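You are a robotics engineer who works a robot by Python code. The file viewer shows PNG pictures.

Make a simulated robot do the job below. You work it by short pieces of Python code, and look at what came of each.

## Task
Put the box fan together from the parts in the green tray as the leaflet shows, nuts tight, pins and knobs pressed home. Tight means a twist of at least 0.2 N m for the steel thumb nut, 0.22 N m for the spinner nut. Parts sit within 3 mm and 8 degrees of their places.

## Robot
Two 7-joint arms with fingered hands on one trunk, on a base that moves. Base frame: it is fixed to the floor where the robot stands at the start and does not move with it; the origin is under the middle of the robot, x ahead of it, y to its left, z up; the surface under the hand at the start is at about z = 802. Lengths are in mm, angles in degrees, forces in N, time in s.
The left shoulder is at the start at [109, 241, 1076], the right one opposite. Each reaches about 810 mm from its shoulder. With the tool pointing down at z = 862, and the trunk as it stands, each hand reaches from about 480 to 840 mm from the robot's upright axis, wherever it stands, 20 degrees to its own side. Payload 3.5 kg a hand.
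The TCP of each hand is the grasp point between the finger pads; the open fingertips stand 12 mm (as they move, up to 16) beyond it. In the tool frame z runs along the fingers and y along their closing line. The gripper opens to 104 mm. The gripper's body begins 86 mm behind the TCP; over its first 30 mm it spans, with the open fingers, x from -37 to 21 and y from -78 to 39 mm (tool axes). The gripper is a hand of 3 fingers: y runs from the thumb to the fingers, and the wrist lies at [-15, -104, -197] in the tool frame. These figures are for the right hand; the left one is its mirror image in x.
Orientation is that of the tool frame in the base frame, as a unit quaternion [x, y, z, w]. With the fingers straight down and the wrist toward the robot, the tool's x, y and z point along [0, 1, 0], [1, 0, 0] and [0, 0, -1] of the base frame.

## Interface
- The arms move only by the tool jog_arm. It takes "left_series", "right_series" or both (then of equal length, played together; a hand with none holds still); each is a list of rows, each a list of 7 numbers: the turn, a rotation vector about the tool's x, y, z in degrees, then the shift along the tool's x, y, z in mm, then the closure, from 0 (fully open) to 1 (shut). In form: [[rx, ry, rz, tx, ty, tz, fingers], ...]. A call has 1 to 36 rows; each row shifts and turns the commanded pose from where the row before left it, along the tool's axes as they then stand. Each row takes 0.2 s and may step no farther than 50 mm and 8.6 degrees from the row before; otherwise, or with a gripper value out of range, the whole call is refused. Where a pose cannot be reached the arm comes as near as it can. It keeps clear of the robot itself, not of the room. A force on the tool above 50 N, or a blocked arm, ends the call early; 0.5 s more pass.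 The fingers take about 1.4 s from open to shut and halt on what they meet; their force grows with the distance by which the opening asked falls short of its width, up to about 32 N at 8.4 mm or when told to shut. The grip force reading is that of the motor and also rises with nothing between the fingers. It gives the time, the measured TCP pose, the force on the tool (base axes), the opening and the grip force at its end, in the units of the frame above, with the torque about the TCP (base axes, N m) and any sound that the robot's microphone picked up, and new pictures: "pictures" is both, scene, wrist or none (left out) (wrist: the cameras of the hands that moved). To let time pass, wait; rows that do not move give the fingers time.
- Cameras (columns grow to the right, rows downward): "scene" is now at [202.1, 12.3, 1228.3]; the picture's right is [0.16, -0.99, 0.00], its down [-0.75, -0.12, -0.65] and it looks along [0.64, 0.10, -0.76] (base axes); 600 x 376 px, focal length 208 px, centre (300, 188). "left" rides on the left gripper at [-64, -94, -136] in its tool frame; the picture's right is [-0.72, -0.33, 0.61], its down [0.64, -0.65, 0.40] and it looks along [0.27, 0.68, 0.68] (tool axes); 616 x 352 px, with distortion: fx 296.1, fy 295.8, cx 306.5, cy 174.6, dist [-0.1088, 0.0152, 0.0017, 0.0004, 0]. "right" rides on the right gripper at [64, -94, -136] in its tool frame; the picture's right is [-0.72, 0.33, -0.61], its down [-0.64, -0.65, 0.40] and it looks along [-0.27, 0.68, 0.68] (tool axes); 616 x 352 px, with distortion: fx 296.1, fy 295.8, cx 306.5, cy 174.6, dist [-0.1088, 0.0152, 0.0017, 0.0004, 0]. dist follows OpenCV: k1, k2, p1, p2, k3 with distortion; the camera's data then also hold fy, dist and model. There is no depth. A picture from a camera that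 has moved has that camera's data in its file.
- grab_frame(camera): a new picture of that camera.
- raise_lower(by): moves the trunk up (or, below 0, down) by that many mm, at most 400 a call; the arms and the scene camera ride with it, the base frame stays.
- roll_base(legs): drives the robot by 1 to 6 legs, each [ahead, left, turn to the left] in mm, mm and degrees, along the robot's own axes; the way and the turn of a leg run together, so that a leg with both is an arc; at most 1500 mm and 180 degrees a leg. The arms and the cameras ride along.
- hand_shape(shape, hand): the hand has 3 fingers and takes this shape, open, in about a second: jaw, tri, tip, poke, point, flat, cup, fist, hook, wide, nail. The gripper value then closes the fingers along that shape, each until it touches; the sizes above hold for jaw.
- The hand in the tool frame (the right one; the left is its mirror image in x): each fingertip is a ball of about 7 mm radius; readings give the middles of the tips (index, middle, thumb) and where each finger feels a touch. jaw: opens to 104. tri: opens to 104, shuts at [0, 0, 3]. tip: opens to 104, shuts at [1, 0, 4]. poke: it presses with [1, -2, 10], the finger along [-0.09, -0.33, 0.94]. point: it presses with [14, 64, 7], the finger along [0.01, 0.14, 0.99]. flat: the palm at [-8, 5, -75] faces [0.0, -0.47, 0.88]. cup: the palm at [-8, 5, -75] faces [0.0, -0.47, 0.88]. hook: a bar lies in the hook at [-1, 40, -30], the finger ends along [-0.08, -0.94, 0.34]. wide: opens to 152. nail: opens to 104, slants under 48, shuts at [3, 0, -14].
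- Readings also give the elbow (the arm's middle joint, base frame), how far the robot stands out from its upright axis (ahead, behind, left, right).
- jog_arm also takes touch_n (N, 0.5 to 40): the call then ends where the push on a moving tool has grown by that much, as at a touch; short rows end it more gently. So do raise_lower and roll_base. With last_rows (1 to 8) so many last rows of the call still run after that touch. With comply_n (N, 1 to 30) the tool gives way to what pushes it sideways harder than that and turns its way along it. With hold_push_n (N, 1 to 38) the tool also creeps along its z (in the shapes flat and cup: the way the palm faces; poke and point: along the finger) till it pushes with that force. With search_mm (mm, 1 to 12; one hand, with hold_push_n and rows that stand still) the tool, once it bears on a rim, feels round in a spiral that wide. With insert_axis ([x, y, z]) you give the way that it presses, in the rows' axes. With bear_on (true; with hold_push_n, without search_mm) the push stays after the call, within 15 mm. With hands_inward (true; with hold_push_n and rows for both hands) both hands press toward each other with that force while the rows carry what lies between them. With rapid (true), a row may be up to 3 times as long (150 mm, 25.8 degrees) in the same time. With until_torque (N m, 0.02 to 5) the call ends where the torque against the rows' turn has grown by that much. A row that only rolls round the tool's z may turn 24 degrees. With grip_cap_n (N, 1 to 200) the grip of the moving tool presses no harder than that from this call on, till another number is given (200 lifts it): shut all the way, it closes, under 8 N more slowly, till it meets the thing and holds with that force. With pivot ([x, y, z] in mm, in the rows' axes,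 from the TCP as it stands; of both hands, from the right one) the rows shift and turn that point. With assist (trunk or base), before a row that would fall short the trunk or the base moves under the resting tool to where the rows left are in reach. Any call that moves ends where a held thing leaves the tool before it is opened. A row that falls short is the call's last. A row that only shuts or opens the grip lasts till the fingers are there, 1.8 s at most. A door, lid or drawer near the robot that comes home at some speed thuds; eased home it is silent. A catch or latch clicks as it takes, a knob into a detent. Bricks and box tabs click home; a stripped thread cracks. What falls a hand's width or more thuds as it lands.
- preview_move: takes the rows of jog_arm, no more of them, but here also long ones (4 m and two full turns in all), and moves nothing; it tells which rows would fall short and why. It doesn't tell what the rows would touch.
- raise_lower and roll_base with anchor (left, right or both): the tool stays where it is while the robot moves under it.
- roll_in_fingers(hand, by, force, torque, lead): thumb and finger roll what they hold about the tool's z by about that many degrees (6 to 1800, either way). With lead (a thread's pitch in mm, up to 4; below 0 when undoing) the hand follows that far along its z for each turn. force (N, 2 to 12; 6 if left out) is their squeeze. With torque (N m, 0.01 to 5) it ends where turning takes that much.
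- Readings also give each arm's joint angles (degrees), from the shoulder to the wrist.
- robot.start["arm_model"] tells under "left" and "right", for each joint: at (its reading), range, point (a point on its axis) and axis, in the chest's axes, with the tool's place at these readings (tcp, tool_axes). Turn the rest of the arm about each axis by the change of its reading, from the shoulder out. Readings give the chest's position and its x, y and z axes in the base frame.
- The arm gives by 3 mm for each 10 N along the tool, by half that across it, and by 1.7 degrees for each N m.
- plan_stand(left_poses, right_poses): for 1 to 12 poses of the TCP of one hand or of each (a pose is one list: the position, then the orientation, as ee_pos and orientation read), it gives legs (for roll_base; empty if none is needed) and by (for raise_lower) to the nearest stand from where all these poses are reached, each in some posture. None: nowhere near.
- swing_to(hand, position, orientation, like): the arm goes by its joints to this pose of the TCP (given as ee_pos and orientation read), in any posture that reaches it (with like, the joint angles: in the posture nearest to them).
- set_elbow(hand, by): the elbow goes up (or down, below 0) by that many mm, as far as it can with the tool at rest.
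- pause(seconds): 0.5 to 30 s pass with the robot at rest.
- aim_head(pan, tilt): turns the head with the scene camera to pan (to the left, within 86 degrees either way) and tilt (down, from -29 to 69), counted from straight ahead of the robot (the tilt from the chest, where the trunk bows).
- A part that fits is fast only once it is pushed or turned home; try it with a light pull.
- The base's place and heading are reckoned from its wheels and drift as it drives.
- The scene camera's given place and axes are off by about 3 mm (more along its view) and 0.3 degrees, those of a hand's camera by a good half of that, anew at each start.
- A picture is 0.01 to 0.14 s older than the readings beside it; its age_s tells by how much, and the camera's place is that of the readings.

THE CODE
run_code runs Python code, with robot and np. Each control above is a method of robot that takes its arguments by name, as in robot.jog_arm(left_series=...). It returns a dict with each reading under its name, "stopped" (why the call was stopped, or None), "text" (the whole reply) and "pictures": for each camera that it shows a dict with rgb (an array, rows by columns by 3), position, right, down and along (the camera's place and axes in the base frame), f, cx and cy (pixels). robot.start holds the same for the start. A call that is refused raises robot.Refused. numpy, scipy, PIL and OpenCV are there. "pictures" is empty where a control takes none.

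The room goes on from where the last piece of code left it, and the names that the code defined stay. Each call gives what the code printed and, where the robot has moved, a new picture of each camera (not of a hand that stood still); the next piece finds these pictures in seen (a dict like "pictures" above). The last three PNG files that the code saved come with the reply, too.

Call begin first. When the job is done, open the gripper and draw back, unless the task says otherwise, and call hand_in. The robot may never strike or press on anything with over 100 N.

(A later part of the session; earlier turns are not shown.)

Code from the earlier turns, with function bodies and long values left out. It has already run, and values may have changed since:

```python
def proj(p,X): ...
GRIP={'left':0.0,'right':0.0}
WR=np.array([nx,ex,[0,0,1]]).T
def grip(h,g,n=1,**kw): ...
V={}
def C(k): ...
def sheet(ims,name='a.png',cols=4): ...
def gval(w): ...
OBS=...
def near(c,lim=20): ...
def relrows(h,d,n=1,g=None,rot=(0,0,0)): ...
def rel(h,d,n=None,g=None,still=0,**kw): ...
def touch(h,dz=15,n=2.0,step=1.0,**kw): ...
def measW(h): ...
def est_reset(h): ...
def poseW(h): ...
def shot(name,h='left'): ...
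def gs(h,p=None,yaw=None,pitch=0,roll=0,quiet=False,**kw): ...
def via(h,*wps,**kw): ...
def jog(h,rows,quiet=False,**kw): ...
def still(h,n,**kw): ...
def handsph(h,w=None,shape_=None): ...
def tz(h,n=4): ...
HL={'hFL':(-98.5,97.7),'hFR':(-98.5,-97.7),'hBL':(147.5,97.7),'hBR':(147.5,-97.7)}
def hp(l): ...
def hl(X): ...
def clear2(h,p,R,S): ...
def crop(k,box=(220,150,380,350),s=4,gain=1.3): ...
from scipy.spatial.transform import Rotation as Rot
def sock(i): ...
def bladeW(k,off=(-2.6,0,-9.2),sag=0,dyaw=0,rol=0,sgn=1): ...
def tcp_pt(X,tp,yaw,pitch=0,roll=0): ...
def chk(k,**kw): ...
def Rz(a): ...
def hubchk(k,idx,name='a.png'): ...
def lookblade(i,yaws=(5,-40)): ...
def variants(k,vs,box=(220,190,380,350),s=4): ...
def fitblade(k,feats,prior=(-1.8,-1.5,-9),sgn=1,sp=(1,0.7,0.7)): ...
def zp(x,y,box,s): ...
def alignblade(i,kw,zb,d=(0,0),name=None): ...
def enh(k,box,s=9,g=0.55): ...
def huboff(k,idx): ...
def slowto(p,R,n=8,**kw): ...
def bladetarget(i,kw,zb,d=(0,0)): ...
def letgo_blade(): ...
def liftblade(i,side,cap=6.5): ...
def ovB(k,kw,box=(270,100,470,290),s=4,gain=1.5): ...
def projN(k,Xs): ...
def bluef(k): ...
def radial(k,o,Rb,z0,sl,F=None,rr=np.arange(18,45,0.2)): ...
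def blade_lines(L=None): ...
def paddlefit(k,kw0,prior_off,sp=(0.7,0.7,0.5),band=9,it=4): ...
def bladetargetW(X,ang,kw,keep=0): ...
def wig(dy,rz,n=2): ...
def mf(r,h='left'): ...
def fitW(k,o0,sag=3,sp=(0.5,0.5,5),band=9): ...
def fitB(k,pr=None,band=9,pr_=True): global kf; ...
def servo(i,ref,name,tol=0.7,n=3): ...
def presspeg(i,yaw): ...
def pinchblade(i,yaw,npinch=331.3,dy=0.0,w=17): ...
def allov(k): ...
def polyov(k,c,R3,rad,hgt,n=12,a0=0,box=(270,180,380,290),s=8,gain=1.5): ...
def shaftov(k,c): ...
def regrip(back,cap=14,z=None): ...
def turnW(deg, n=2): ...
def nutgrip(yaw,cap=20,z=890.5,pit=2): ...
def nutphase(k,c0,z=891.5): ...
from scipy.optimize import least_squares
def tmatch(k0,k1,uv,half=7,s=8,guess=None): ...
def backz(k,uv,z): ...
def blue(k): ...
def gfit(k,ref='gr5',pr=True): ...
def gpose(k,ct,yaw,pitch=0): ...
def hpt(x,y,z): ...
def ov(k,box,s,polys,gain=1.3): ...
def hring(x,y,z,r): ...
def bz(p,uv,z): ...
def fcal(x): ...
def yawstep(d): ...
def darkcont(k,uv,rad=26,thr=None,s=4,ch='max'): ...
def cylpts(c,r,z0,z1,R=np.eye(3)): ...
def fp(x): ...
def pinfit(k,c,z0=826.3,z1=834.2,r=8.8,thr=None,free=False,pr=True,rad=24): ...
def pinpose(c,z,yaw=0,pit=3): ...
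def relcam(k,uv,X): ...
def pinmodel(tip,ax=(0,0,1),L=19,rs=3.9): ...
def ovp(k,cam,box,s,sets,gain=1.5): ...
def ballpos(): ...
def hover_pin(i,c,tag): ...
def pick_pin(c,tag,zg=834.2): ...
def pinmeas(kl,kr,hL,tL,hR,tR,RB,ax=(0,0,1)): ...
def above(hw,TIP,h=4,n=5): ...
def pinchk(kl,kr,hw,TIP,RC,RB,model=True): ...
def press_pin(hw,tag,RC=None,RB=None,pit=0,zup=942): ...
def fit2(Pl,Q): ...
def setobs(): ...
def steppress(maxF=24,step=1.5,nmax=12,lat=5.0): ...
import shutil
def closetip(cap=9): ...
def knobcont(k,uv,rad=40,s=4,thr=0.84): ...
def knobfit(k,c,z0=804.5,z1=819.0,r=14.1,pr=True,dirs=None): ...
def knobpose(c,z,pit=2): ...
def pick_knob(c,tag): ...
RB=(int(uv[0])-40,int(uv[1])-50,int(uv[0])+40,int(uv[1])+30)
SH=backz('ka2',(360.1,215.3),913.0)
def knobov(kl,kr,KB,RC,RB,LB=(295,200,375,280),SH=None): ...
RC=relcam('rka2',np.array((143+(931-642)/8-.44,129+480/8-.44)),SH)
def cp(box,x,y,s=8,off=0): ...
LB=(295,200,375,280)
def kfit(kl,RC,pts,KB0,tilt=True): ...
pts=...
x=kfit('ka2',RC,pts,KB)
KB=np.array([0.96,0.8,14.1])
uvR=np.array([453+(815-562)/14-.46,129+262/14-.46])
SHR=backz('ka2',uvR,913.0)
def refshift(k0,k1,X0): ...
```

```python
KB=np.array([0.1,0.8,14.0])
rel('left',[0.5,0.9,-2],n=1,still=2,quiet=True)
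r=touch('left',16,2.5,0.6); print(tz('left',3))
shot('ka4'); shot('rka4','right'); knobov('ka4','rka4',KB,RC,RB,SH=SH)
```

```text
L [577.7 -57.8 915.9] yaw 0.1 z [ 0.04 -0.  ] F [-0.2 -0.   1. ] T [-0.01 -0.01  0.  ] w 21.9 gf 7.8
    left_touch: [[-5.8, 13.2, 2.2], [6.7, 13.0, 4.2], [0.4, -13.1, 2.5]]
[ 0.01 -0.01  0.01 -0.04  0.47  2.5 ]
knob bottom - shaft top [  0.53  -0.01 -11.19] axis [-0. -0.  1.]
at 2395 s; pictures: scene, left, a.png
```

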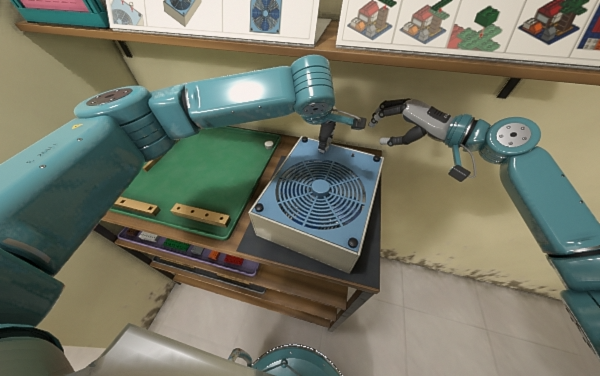

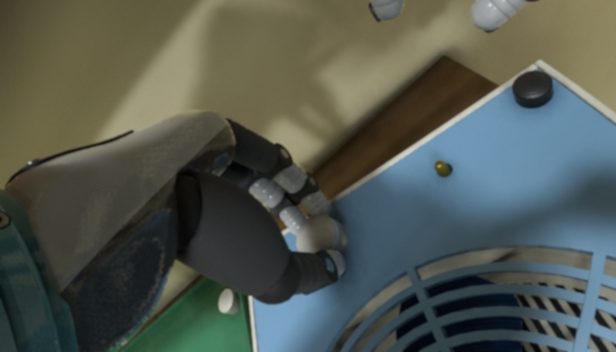

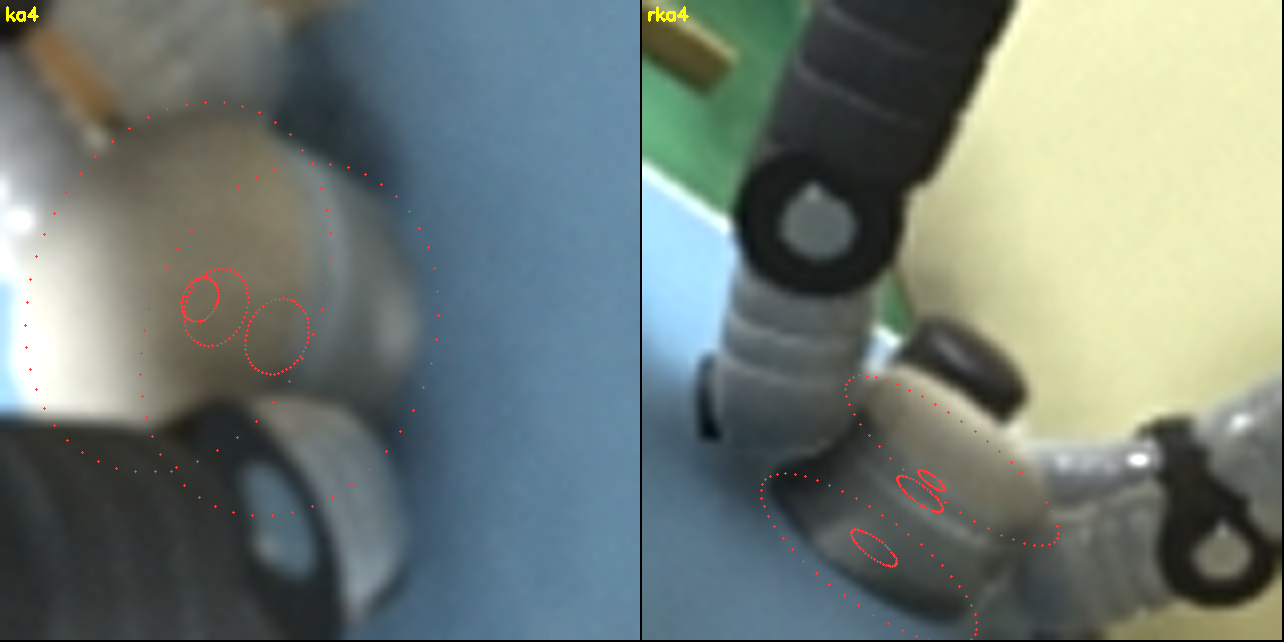

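```python
RB=(143,149,223,229)
still('left',2,grip_cap_n=14,quiet=True)
sn=steppress(maxF=16,step=1.2,nmax=9)
shot('ka5'); shot('rka5','right')
sheet([crop('rka4',RB,8,1.5),crop('rka5',RB,8,1.5)],'a.png',2)
```

```text
0 [578.1 -58.  915. ] F [ 1.32 -0.17  3.58] [[-6.6, 13.3, 2.8], [7.9, 13.2, 3.1], [1.0, -12.0, 1.8]] ['heard: snap']
1 [579.6  -57.88 914.6 ] F [ 0.26 -0.51  4.27] [[-7.2, 12.5, 2.4], [7.3, 13.1, 2.2], [0.0, -13.0, 2.0]] []
2 [579.71 -57.96 914.4 ] F [0.53 0.18 5.36] [[-5.7, 13.0, 2.4], [8.1, 12.9, 1.8], [0.4, -14.2, 1.8]] []
3 [579.73 -58.06 914.4 ] F [-0.09  0.51  7.52] [[-5.1, 13.3, 2.3], [8.4, 12.4, 2.1], [0.1, -14.1, 4.3]] []
4 [579.63 -58.07 914.3 ] F [-0.18  0.81 10.43] [[-7.1, 13.2, 1.9], [8.5, 13.1, 2.0], [-0.6, -15.8, 5.1]] []
5 [579.45 -58.2  914.2 ] F [ 0.96  1.39 12.18] [[-6.1, 13.2, 1.9], [7.9, 12.9, 1.8], [-0.8, -15.9, 6.3]] []
6 [579.65 -58.17 914.2 ] F [-0.43  0.96 14.02] [[-6.4, 13.5, 2.2], [8.4, 12.9, 2.8], [-0.7, -16.3, 5.7]] []
at 2403 s; pictures: scene, a.png
```

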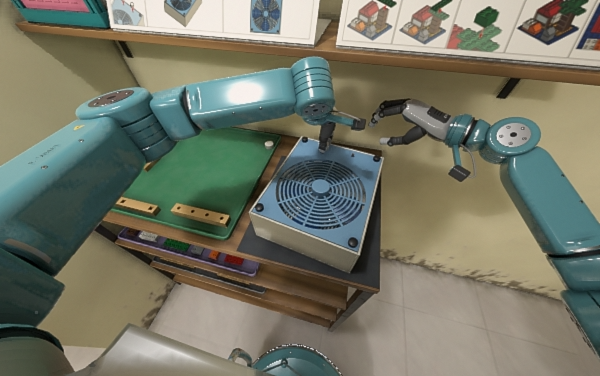

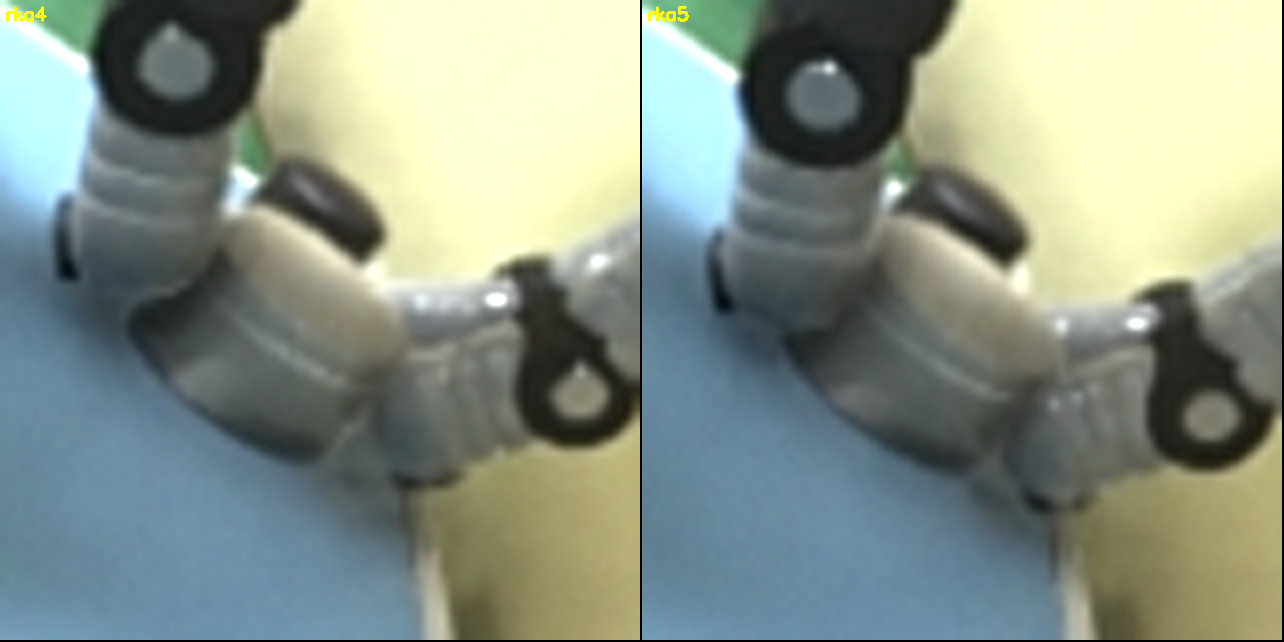

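```python
def unload(tol=1.0):
    for i in range(14):
        r=jog('left',relrows('left',[0,0,1.0],1)+[[0,0,0,0,0,0,GRIP['left']]]*3,quiet=True); F=WR.T@np.array(r['left_mean force'])
        if F[2]<tol: break
    print('unloaded',measW('left')[0],F); est_reset('left')
def pulltest():
    for i in range(4):
        r=jog('left',relrows('left',[0,0,0.8],1)+[[0,0,0,0,0,0,GRIP['left']]]*3,quiet=True); F=WR.T@np.array(r['left_mean force']); print('pull',measW('left')[0],F,[l for l in r['text'].split('\n') if l.startswith('heard')])
        if F[2]<-2.5: break
unload(); pulltest()
still('left',8,hold_push_n=5); unload(1.5)
jog('left',[[0,0,0,0,0,0,gval(w)] for w in (27,32,37,42)])
P,R=poseW('left'); rel('left',[0,0,936-P[2]],n=5,touch_n=4)
gs('left',(560,-45,945),0,3,0)
shot('ka6'); shot('rka6','right')
sheet([crop('ka6',(320,180,420,280),6,1.3),crop('rka6',RB,8,1.5)],'a.png',2)
```

```text
unloaded [579.26 -57.63 914.4 ] [ 0.57 -0.3   0.99]
pull [579.27 -57.72 914.4 ] [0.11 0.05 0.43] []
pull [579.37 -57.71 914.5 ] [ 0.23 -0.04 -2.59] []
L [579.3 -57.6 914.3] yaw 0.1 z [ 0.04 -0.  ] Fm [-0.7  0.4  4.4] T [-0.03  0.14 -0.01] w 22.2 gf 14.1
    left_touch: [[-6.8, 12.1, 2.0], [7.1, 11.9, 2.1], [-1.0, -16.1, 5.5]]
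unloaded [579.2  -57.94 914.3 ] [ 0.58 -0.02  0.53]
L [579.3 -58.  914.7] yaw -0.1 z [ 0.03 -0.  ] Fm [0.4 0.1 1.1] T [-0.02  0.07  0.04] w 45.0 gf 0.1
    left_touch: [-, -, [-4.3, -36.5, 12.1]]
L [579.2 -58.2 936. ] yaw -0.0 z [ 0.04 -0.  ] F [-0.6 -0.1  0. ] T [-0.01  0.04  0.02] w 42.7 gf 0.0
L [559.7 -45.4 944.5] yaw -0.0 z [0.05 0.01] Fm [ 0.1 -0.1 -0.1] T [-0.    0.03  0.02] w 42.7 gf 0.0
at 2422 s; pictures: scene, left, a.png
```

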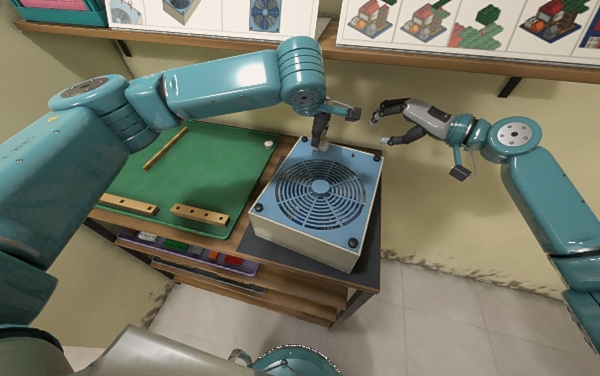

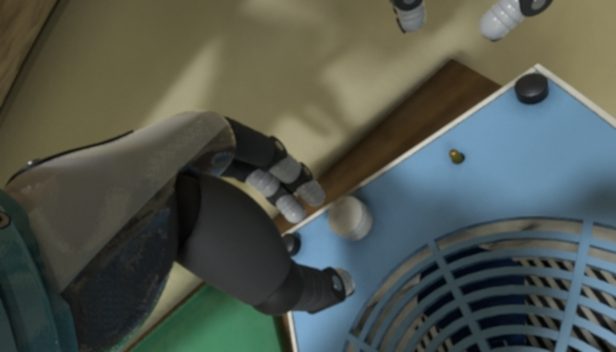

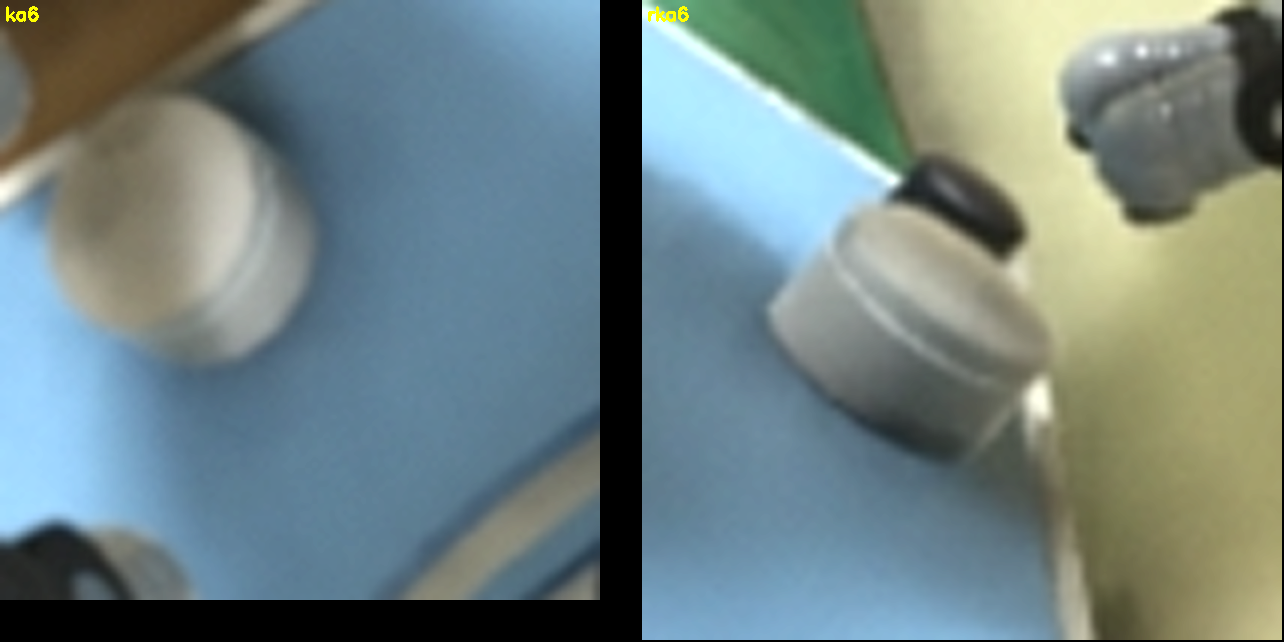

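```python
OBS['knL']=('c',578.8,-58,14.2,919); OBS['knob1']=('c',660,135.8,14.2,820)
grip('left',gval(40),grip_cap_n=5,quiet=True)
p,R=knobpose((660,135.8),868)
via('left',((520,-20,947),0,2,0),((520,170,945),0,2,0),((600,165,880),0,2,0),(p+[-5,15,0],0,2,0))
shot('k4'); c=knobfit('k4',(660,135.8))
p,R=knobpose(c,838); gs('left',p,R=R); shot('k5')
print(near(clear2('left',knobpose(c,815)[0],R,handsph('left',None))))
sheet([ovp('k4',C('k4'),(320,190,420,290),6,[cylpts([*c,0],14.1,804.5,819)],1.3),ovp('k5',C('k5'),(290,190,390,290),6,[cylpts([*c,0],14.1,804.5,819)],1.3)],'a.png',2)
```

```text
L [656.8 151.9 867.5] yaw 0.2 z [ 0.04 -0.  ] Fm [-0.2 -0.2 -0.1] T [ 0.   -0.02  0.02] w 41.3 gf 0.1
k4 [660.25 138.  ] 1.4117458385087318
L [661.  137.7 838.3] yaw -0.2 z [ 0.04 -0.01] Fm [ 0.2  0.  -0.1] T [-0.    0.01  0.03] w 41.3 gf 0.1
{'knob1': 4.8, 'rimB': 7.7, 'rimR': 8.5}
at 2429 s; pictures: scene, left, a.png
```

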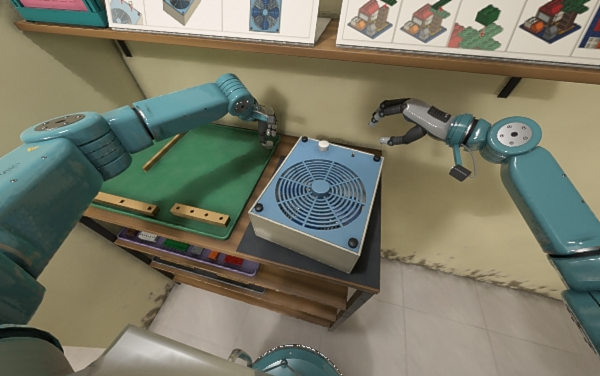

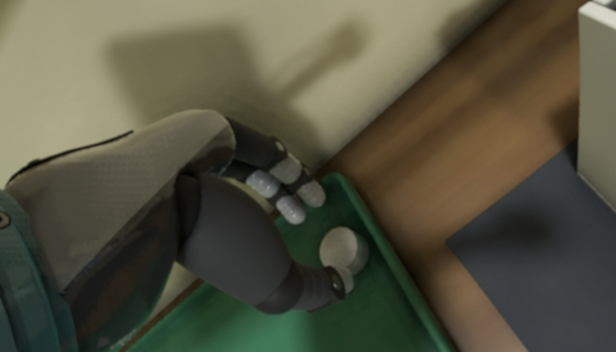

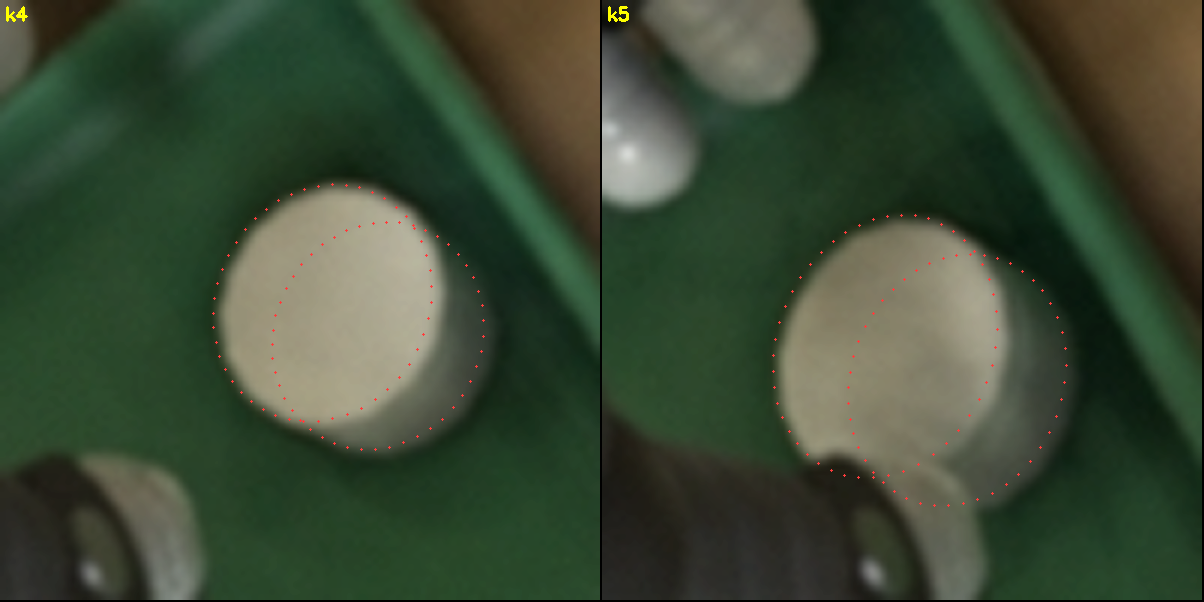

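```python
pick_knob(np.array([659.0,137.2]),'kb')
```

```text
L [660.5 137.  816.2] yaw -0.3 z [ 0.03 -0.  ] F [ 0.2 -0.2  0.7] T [-0.    0.01  0.02] w 41.8 gf 0.1 STOP stopped in row 18 (left hand): the force on the tool changed by as much as 
L [659.8 136.6 819.4] yaw -0.1 z [ 0.04 -0.  ] Fm [-0.2  0.1  0.3] T [-0.01 -0.02 -0.05] w 23.6 gf 3.8
    left_touch: [[-6.0, 11.3, 3.8], [5.9, 12.4, 4.0], [0.3, -14.8, 3.0]]
L [659.8 136.6 819.4] yaw -0.1 z [ 0.04 -0.  ] Fm [-0.1 -0.  -0.1] T [0.02 0.   0.02] w 22.6 gf 8.0
    left_touch: [[-5.8, 11.2, 3.1], [7.1, 11.4, 2.8], [-0.2, -14.8, 2.0]]
L [660.  136.2 844.3] yaw -0.1 z [ 0.04 -0.  ] Fm [-0.4 -0.3  0.1] T [-0.03  0.03 -0.01] w 22.4 gf 7.7
    left_touch: [[-5.9, 10.6, 2.5], [7.2, 12.0, 4.0], [0.0, -15.7, 2.9]]
at 2440 s; pictures: scene, left, a.png
```

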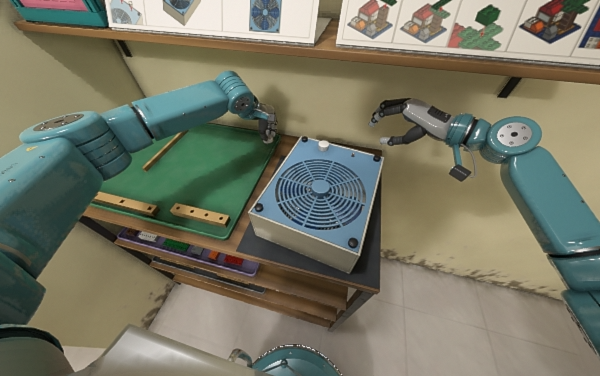

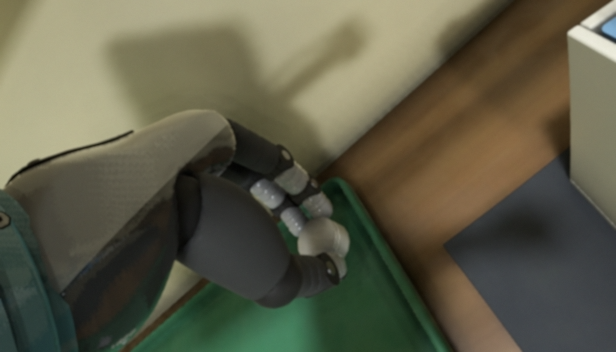

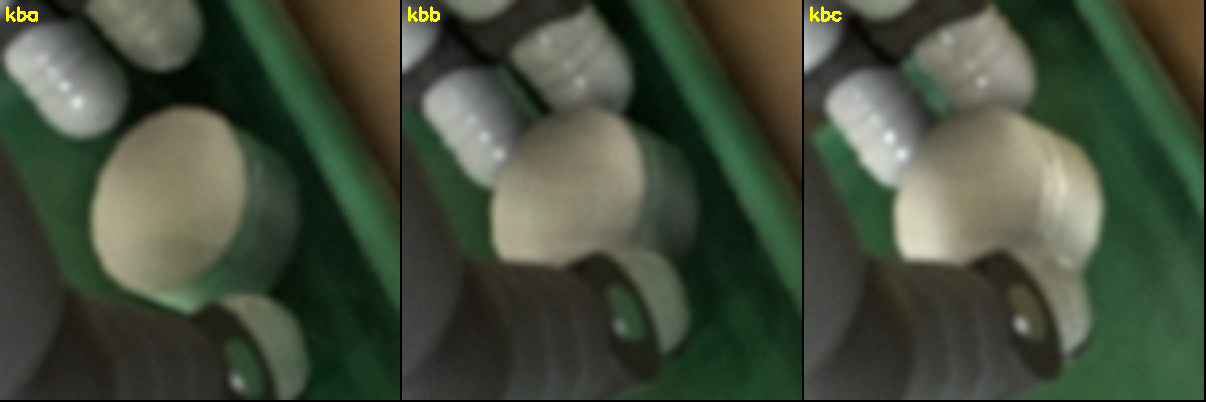

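```python
OBS.pop('knob1'); q=SHR[:2].copy()
via('right',((587,-260,965),65,45,0))
via('left',((600,160,880),0,2,0),((520,160,947),0,2,0),((510,-80,947),0,2,0),((q[0]-12,q[1]+20,941),0,2,0),step=20)
shot('kb1'); shot('rkb1','right')
uv=projN('rkb1',[[q[0],q[1],920]])[0]; print(uv); RB=(int(uv[0])-40,int(uv[1])-50,int(uv[0])+40,int(uv[1])+30); print(RB)
sheet([crop('kb1',LB,8,1.5),crop('rkb1',RB,8,1.3)],'a.png',2)
```

```text
R [ 587.7 -259.9  964.6] yaw 65.2 z [0.3  0.64] Fm [ 0.  -0.2  0.1] T [-0.01  0.02 -0.01] w 32.8 gf 0.0
    left_touch: [[-5.6, 11.6, 2.5], [6.5, 11.9, 4.3], [-0.1, -15.0, 3.2]]
L [ 556.7 -116.6  941.8] yaw -0.1 z [ 0.03 -0.  ] Fm [0.2 0.1 0. ] T [0.02 0.01 0.  ] w 22.5 gf 7.8
    left_touch: [[-5.6, 11.5, 3.6], [6.9, 12.2, 3.6], [-0.2, -13.3, 3.2]]
[183.04 179.03]
(143, 129, 223, 209)
at 2449 s; pictures: scene, right, left, a.png
```

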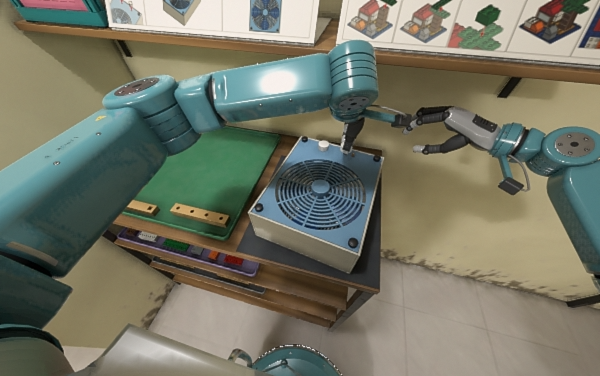

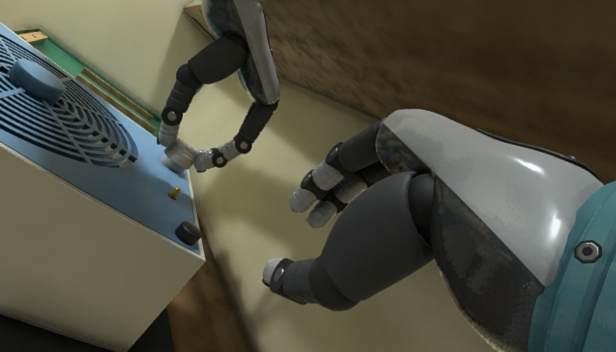

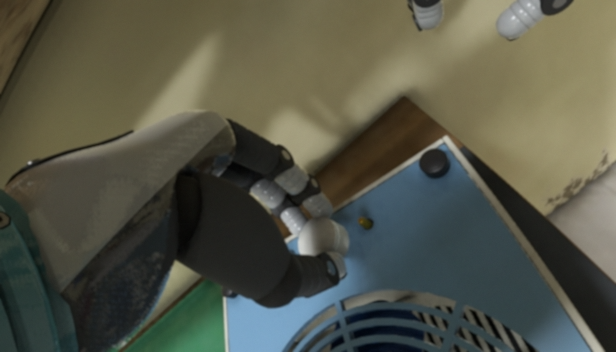

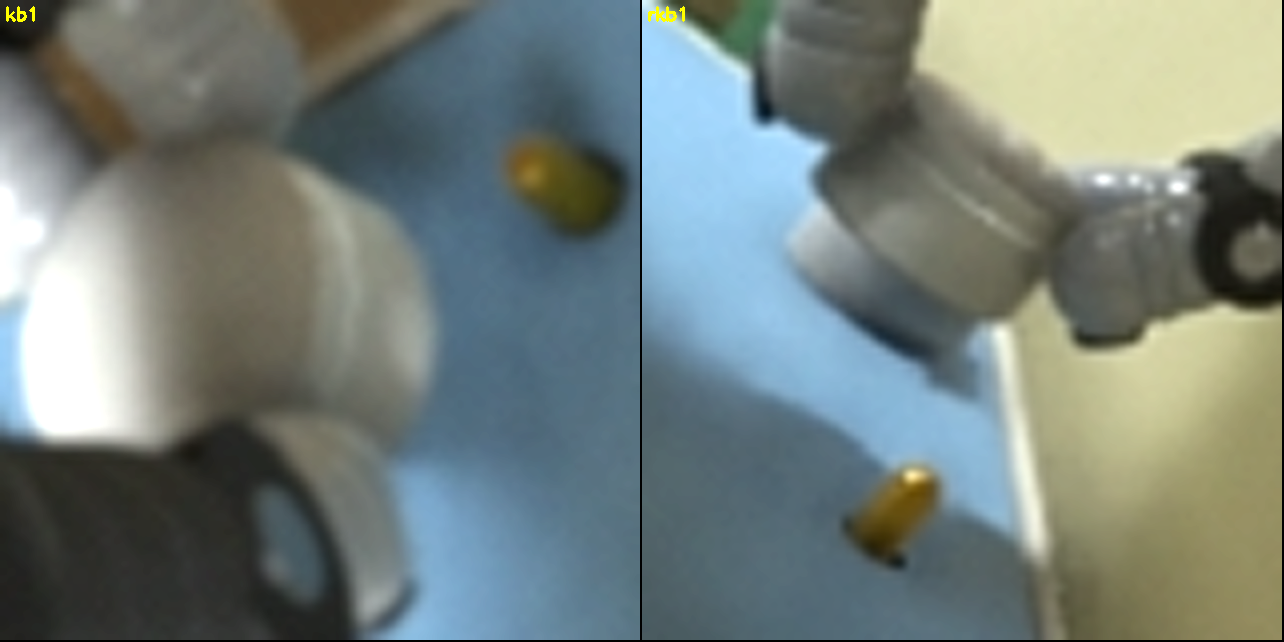

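```python
SH=backz('kb1',cp(LB,528,166),913.0); print(SH,hl(SH[:2]))
RC=relcam('rkb1',cp(RB,925,473,off=642),SH)
pts=[('L',cp(LB,22,360),1),('L',cp(LB,38,425),1),('L',cp(LB,312,225),1),('L',cp(LB,312,310),1),('L',cp(LB,275,152),1),('L',cp(LB,392,212),0),('L',cp(LB,420,260),0),('L',cp(LB,436,340),0),('L',cp(LB,424,400),0),
('R',cp(RB,815,185,off=642),0),('R',cp(RB,858,243,off=642),0),('R',cp(RB,910,287,off=642),0),('R',cp(RB,980,320,off=642),0),('R',cp(RB,915,70,off=642),1),('R',cp(RB,990,115,off=642),1),('R',cp(RB,1050,170,off=642),1)]
x=kfit('kb1',RC,pts,KB); KB=x[:3]
knobov('kb1','rkb1',KB,RC,RB,SH=SH); shutil.copy('a.png','b.png')
PBR=np.r_[pinfit('kb1',hp(HL['hBR']),903,910.5,thr=70),907]
above(SH,KB,6); shot('kb2'); shot('rkb2','right'); d=refshift('kb1','kb2',PBR+[0,0,3])
knobov('kb2','rkb2',KB,RC,RB,SH=SH)
```

```text
[ 566.6  -136.34  913.  ] [136.7  -39.29]
[ 0.57 -0.96 13.6  -0.96  0.42 13.85 15.09] [-0.1 -0.  -0.2 -0.2 -0.1  0.3 -0.2  0.2  0.1 -0.2  0.4  0.5 -0.4  0.2  0.3 -0.2 -0.2  0.1 -0.1  0.6]
knob bottom - shaft top [-9.81 20.42 15.05] axis [-0. -0.  1.]
pinfit kb1 (np.float64(0.2569714881208448), array([ 569.3 , -195.58,    0.01]), 70)
L [ 566.7 -136.9  932.5] yaw -0.1 z [ 0.03 -0.  ] Fm [ 0.1 -0.2 -0.1] T [-0.01  0.01  0.03] w 23.4 gf 7.4
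    left_touch: [[-5.4, 11.7, 4.5], [7.0, 11.8, 3.7], [-0.7, -14.6, 2.4]]
ref shift [-2.04 -0.75  0.  ] 0.9337423
knob bottom - shaft top [-0.96 -0.05  5.35] axis [-0. -0.  1.]
at 2450 s; pictures: scene, left, b.png, a.png
```

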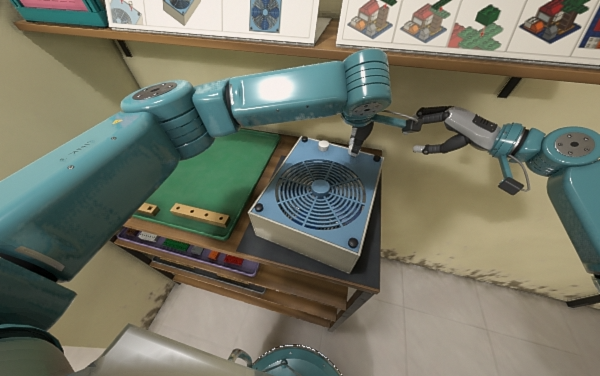

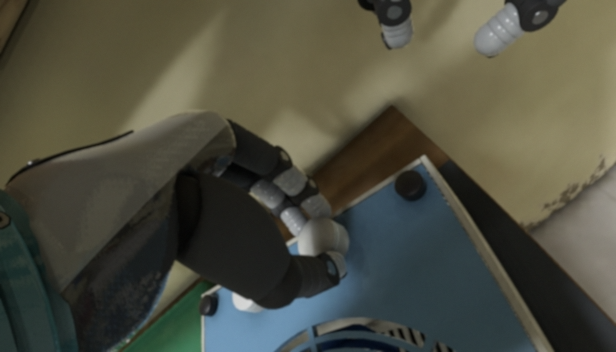

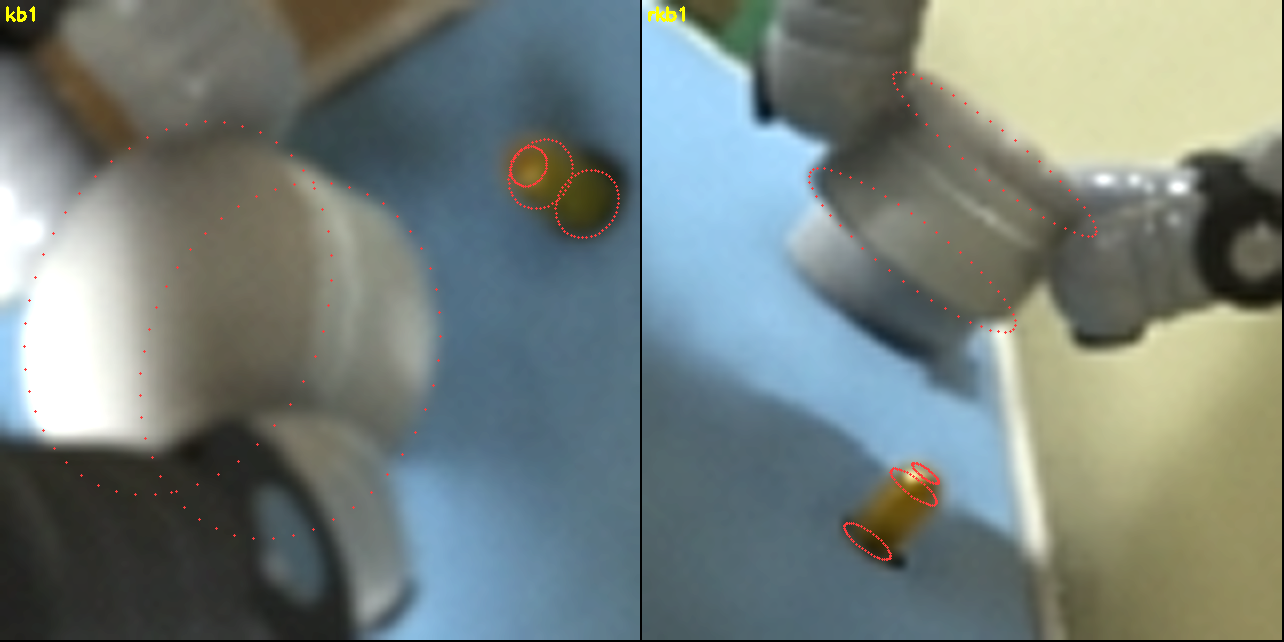

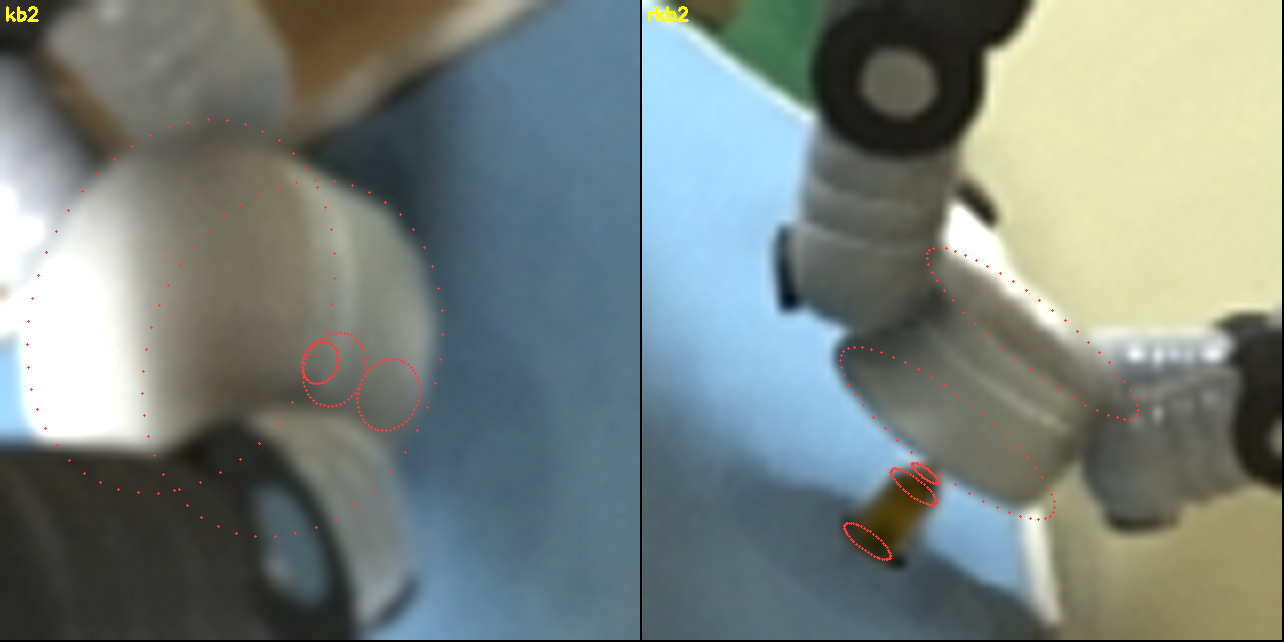

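```python
for th in (45,55,65): pinfit('kb2',PBR[:2],903,910.5,thr=th)
pts=[('L',cp(LB,20,360),1),('L',cp(LB,34,425),1),('L',cp(LB,312,225),1),('L',cp(LB,312,310),1),('L',cp(LB,272,152),1),('L',cp(LB,392,212),0),('L',cp(LB,420,260),0),('L',cp(LB,436,335),0),('L',cp(LB,424,400),0),
('R',cp(RB,834,362,off=642),0),('R',cp(RB,880,425,off=642),0),('R',cp(RB,960,485,off=642),0),('R',cp(RB,1015,505,off=642),0),('R',cp(RB,960,258,off=642),1),('R',cp(RB,1020,295,off=642),1),('R',cp(RB,1075,345,off=642),1)]
x=kfit('kb2',RC,pts,KB); P,R=V['kb2']['tcp']; print(P+R@x[:3]-SH)
uv=projN('kb2',[PBR])[0]; B=(int(uv[0])-30,int(uv[1])-30,int(uv[0])+30,int(uv[1])+30)
sheet([ovp('kb2',C('kb2'),B,10,[cylpts([*PBR[:2],0],8.8,903,910.5)],2)],'a.png',1)
```

```text
pinfit kb2 (np.float64(0.3842568884547213), array([ 570.69, -195.76,   -0.5 ]), 45)
pinfit kb2 (np.float64(0.2065661457163884), array([ 570.67, -195.77,    0.02]), 55)
pinfit kb2 (np.float64(0.42904073035002843), array([ 570.58, -195.79,    0.57]), 65)
[ 1.21 -0.8  14.15 -2.8   0.38 14.19 14.57] [ 0.3  0.   0.1 -0.4  0.2  0.3 -0.1  0.2 -0.   0.3  0.4  0.2 -0.8  0.1  0.1 -0.6 -0.7  0.1  0.5  0.1]
[-0.78  0.59  4.81]
at 2450 s; pictures: a.png
```

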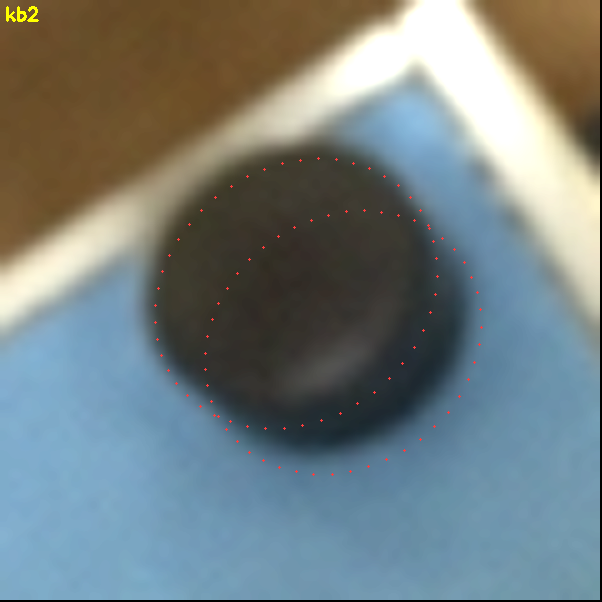

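```python
rel('left',[2.1,-0.2,-1],n=2,still=3)
shot('kb3'); shot('rkb3','right'); c3=pinfit('kb3',PBR[:2],903,910.5,thr=55); P,R=V['kb3']['tcp']; d=(P+R@KB-SH)[:2]-(c3-PBR[:2]); print('offset',d)
knobov('kb3','rkb3',KB,RC,RB,SH=SH); shutil.copy('a.png','b.png')
if np.hypot(*d)>0.5: rel('left',[*np.clip(-d,-1.5,1.5),0],n=1,still=2,quiet=True)
r=touch('left',15,2.5,0.6); print(tz('left',3))
shot('kb4'); shot('rkb4','right'); knobov('kb4','rkb4',KB,RC,RB,SH=SH)
```

```text
L [ 568.2 -137.4  930.8] yaw -0.1 z [ 0.03 -0.  ] Fm [ 0.2  0.1 -0.2] T [ 0.   -0.03 -0.01] w 21.9 gf 7.8
    left_touch: [[-6.0, 12.1, 3.8], [6.3, 11.7, 3.9], [0.8, -14.5, 2.4]]
pinfit kb3 (np.float64(0.21066579804559207), array([ 570.46, -195.52,   -0.04]), 55)
offset [-0.28 -0.32]
knob bottom - shaft top [ 0.88 -0.25  3.83] axis [-0. -0.  1.]
L [ 567.9 -136.9  917.1] yaw -0.1 z [ 0.03 -0.  ] F [ 1.3 -1.1  0.6] T [ 0.02  0.   -0.02] w 21.3 gf 8.0 STOP stopped in row 25 (left hand): the force on the tool changed by as much as 
    left_touch: [[-5.9, 12.3, 2.8], [7.8, 11.9, 4.4], [-0.2, -14.7, 2.5]] | heard: snap
[-0.   -0.02 -0.02  0.77 -1.94  1.5 ]
knob bottom - shaft top [ 0.85  0.43 -9.6 ] axis [-0. -0.  1.]
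at 2458 s; pictures: scene, left, b.png, a.png
```

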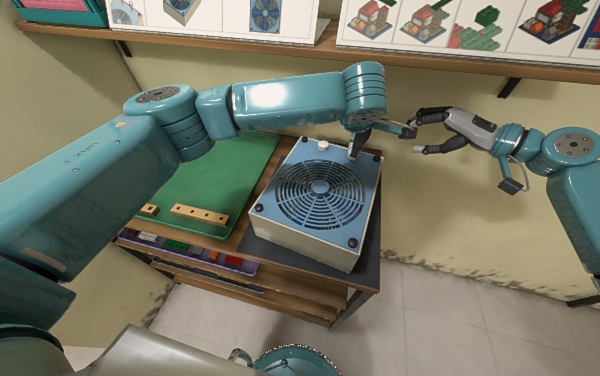

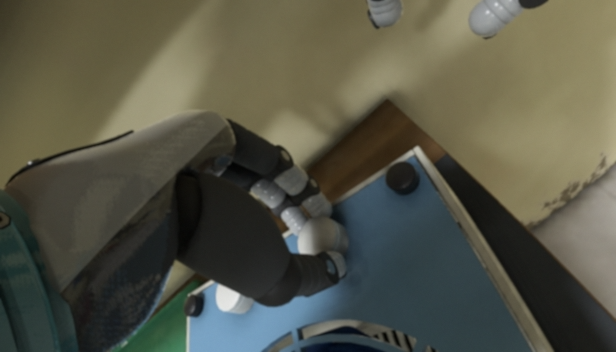

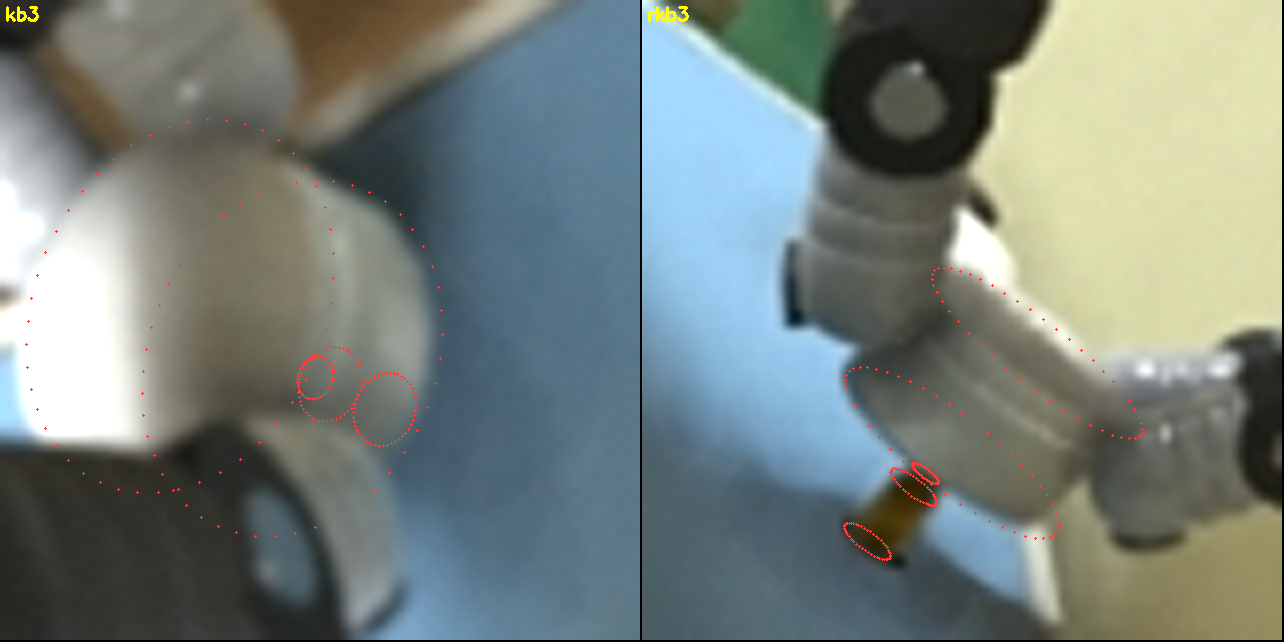

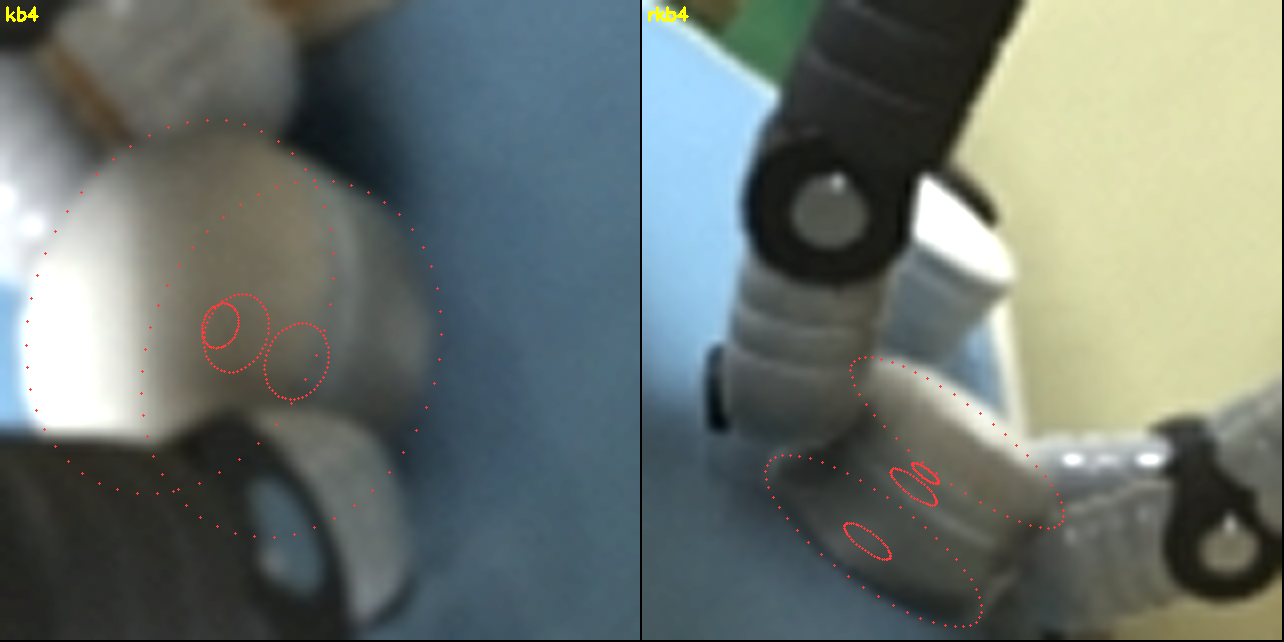

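```python
rel('left',[0.2,-0.6,0],n=1,still=1,quiet=True)
still('left',2,grip_cap_n=14,quiet=True)
steppress(maxF=11,step=1.2,nmax=8)
unload(); pulltest()
still('left',8,hold_push_n=5); unload(1.5)
jog('left',[[0,0,0,0,0,0,gval(w)] for w in (27,32,37,42)])
P,R=poseW('left'); rel('left',[0,0,938-P[2]],n=5,touch_n=4)
OBS['knR']=('c',*SH[:2],14.2,919)
gs('left',(530,-110,950),0,3,0)
shot('kb5'); shot('rkb5','right')
sheet([crop('rkb5',(130,130,240,260),8,1.5)],'a.png',1)
```

```text
0 [ 567.9  -136.53  917.  ] F [ 0.66 -0.32  2.29] [[-6.1, 12.2, 4.6], [7.0, 12.1, 3.9], [0.8, -13.9, 3.1]] []
1 [ 569.41 -137.82  916.9 ] F [-0.35  0.92  4.11] [[-4.9, 12.0, 4.0], [6.9, 12.3, 4.1], [0.2, -13.8, 3.3]] []
2 [ 568.63 -137.33  916.2 ] F [0.18 0.59 5.13] [[-5.3, 11.6, 3.1], [6.5, 11.9, 4.1], [0.3, -14.0, 2.0]] []
3 [ 569.71 -137.17  914.6 ] F [0.41 0.92 5.88] [[-5.0, 10.9, 3.5], [6.3, 11.7, 3.1], [0.3, -14.2, 0.8]] []
4 [ 569.58 -136.98  914.3 ] F [ 0.65 -0.53  6.92] [[-4.9, 12.4, 2.7], [6.8, 11.7, 1.9], [0.2, -15.5, 2.4]] []
5 [ 569.57 -136.88  914.2 ] F [ 1.01 -0.9   8.35] [[-5.4, 12.6, 2.2], [6.9, 12.2, 2.6], [-1.4, -16.3, 3.0]] []
6 [ 569.6  -137.08  914.2 ] F [ 0.24  0.4  10.74] [[-5.1, 10.2, 2.9], [6.9, 11.9, 2.7], [-1.4, -16.1, 3.6]] []
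7 [ 569.62 -137.18  914.1 ] F [-0.58  1.16 12.04] [[-4.4, 11.4, 3.4], [7.3, 12.6, 2.6], [-1.0, -16.9, 4.3]] []
unloaded [ 569.4  -137.11  914.3 ] [-0.09 -0.27  0.32]
pull [ 569.5 -137.1  914.4] [-0.4  -0.76 -2.19] []
pull [ 569.52 -137.2   914.4 ] [-0.09 -0.15 -2.61] []
L [ 569.5 -137.1  914.1] yaw -0.1 z [0.04 0.  ] Fm [-0.7  0.5  4.6] T [-0.01  0.06 -0.05] w 20.2 gf 14.3
    left_touch: [[-5.8, 10.7, 1.9], [7.3, 12.5, 2.8], [-1.0, -16.2, 4.6]]
unloaded [ 569.62 -137.18  914.2 ] [ 0.05 -0.26  0.4 ]
L [ 569.7 -137.2  914.6] yaw -0.1 z [0.03 0.  ] Fm [0.4 0.1 1. ] T [-0.01  0.06 -0.01] w 44.7 gf 0.0
    left_touch: [-, -, [-4.6, -38.6, 12.0]]
L [ 566.4 -138.3  938.7] yaw -0.1 z [ 0.03 -0.  ] F [ 0.6  0.7 -0.9] T [-0.    0.01 -0.01] w 42.5 gf 0.0
L [ 531.3 -110.5  950.3] yaw 0.5 z [0.05 0.  ] Fm [0.  0.6 0.4] T [0.02 0.01 0.02] w 42.5 gf 0.2
at 2487 s; pictures: scene, left, a.png
```

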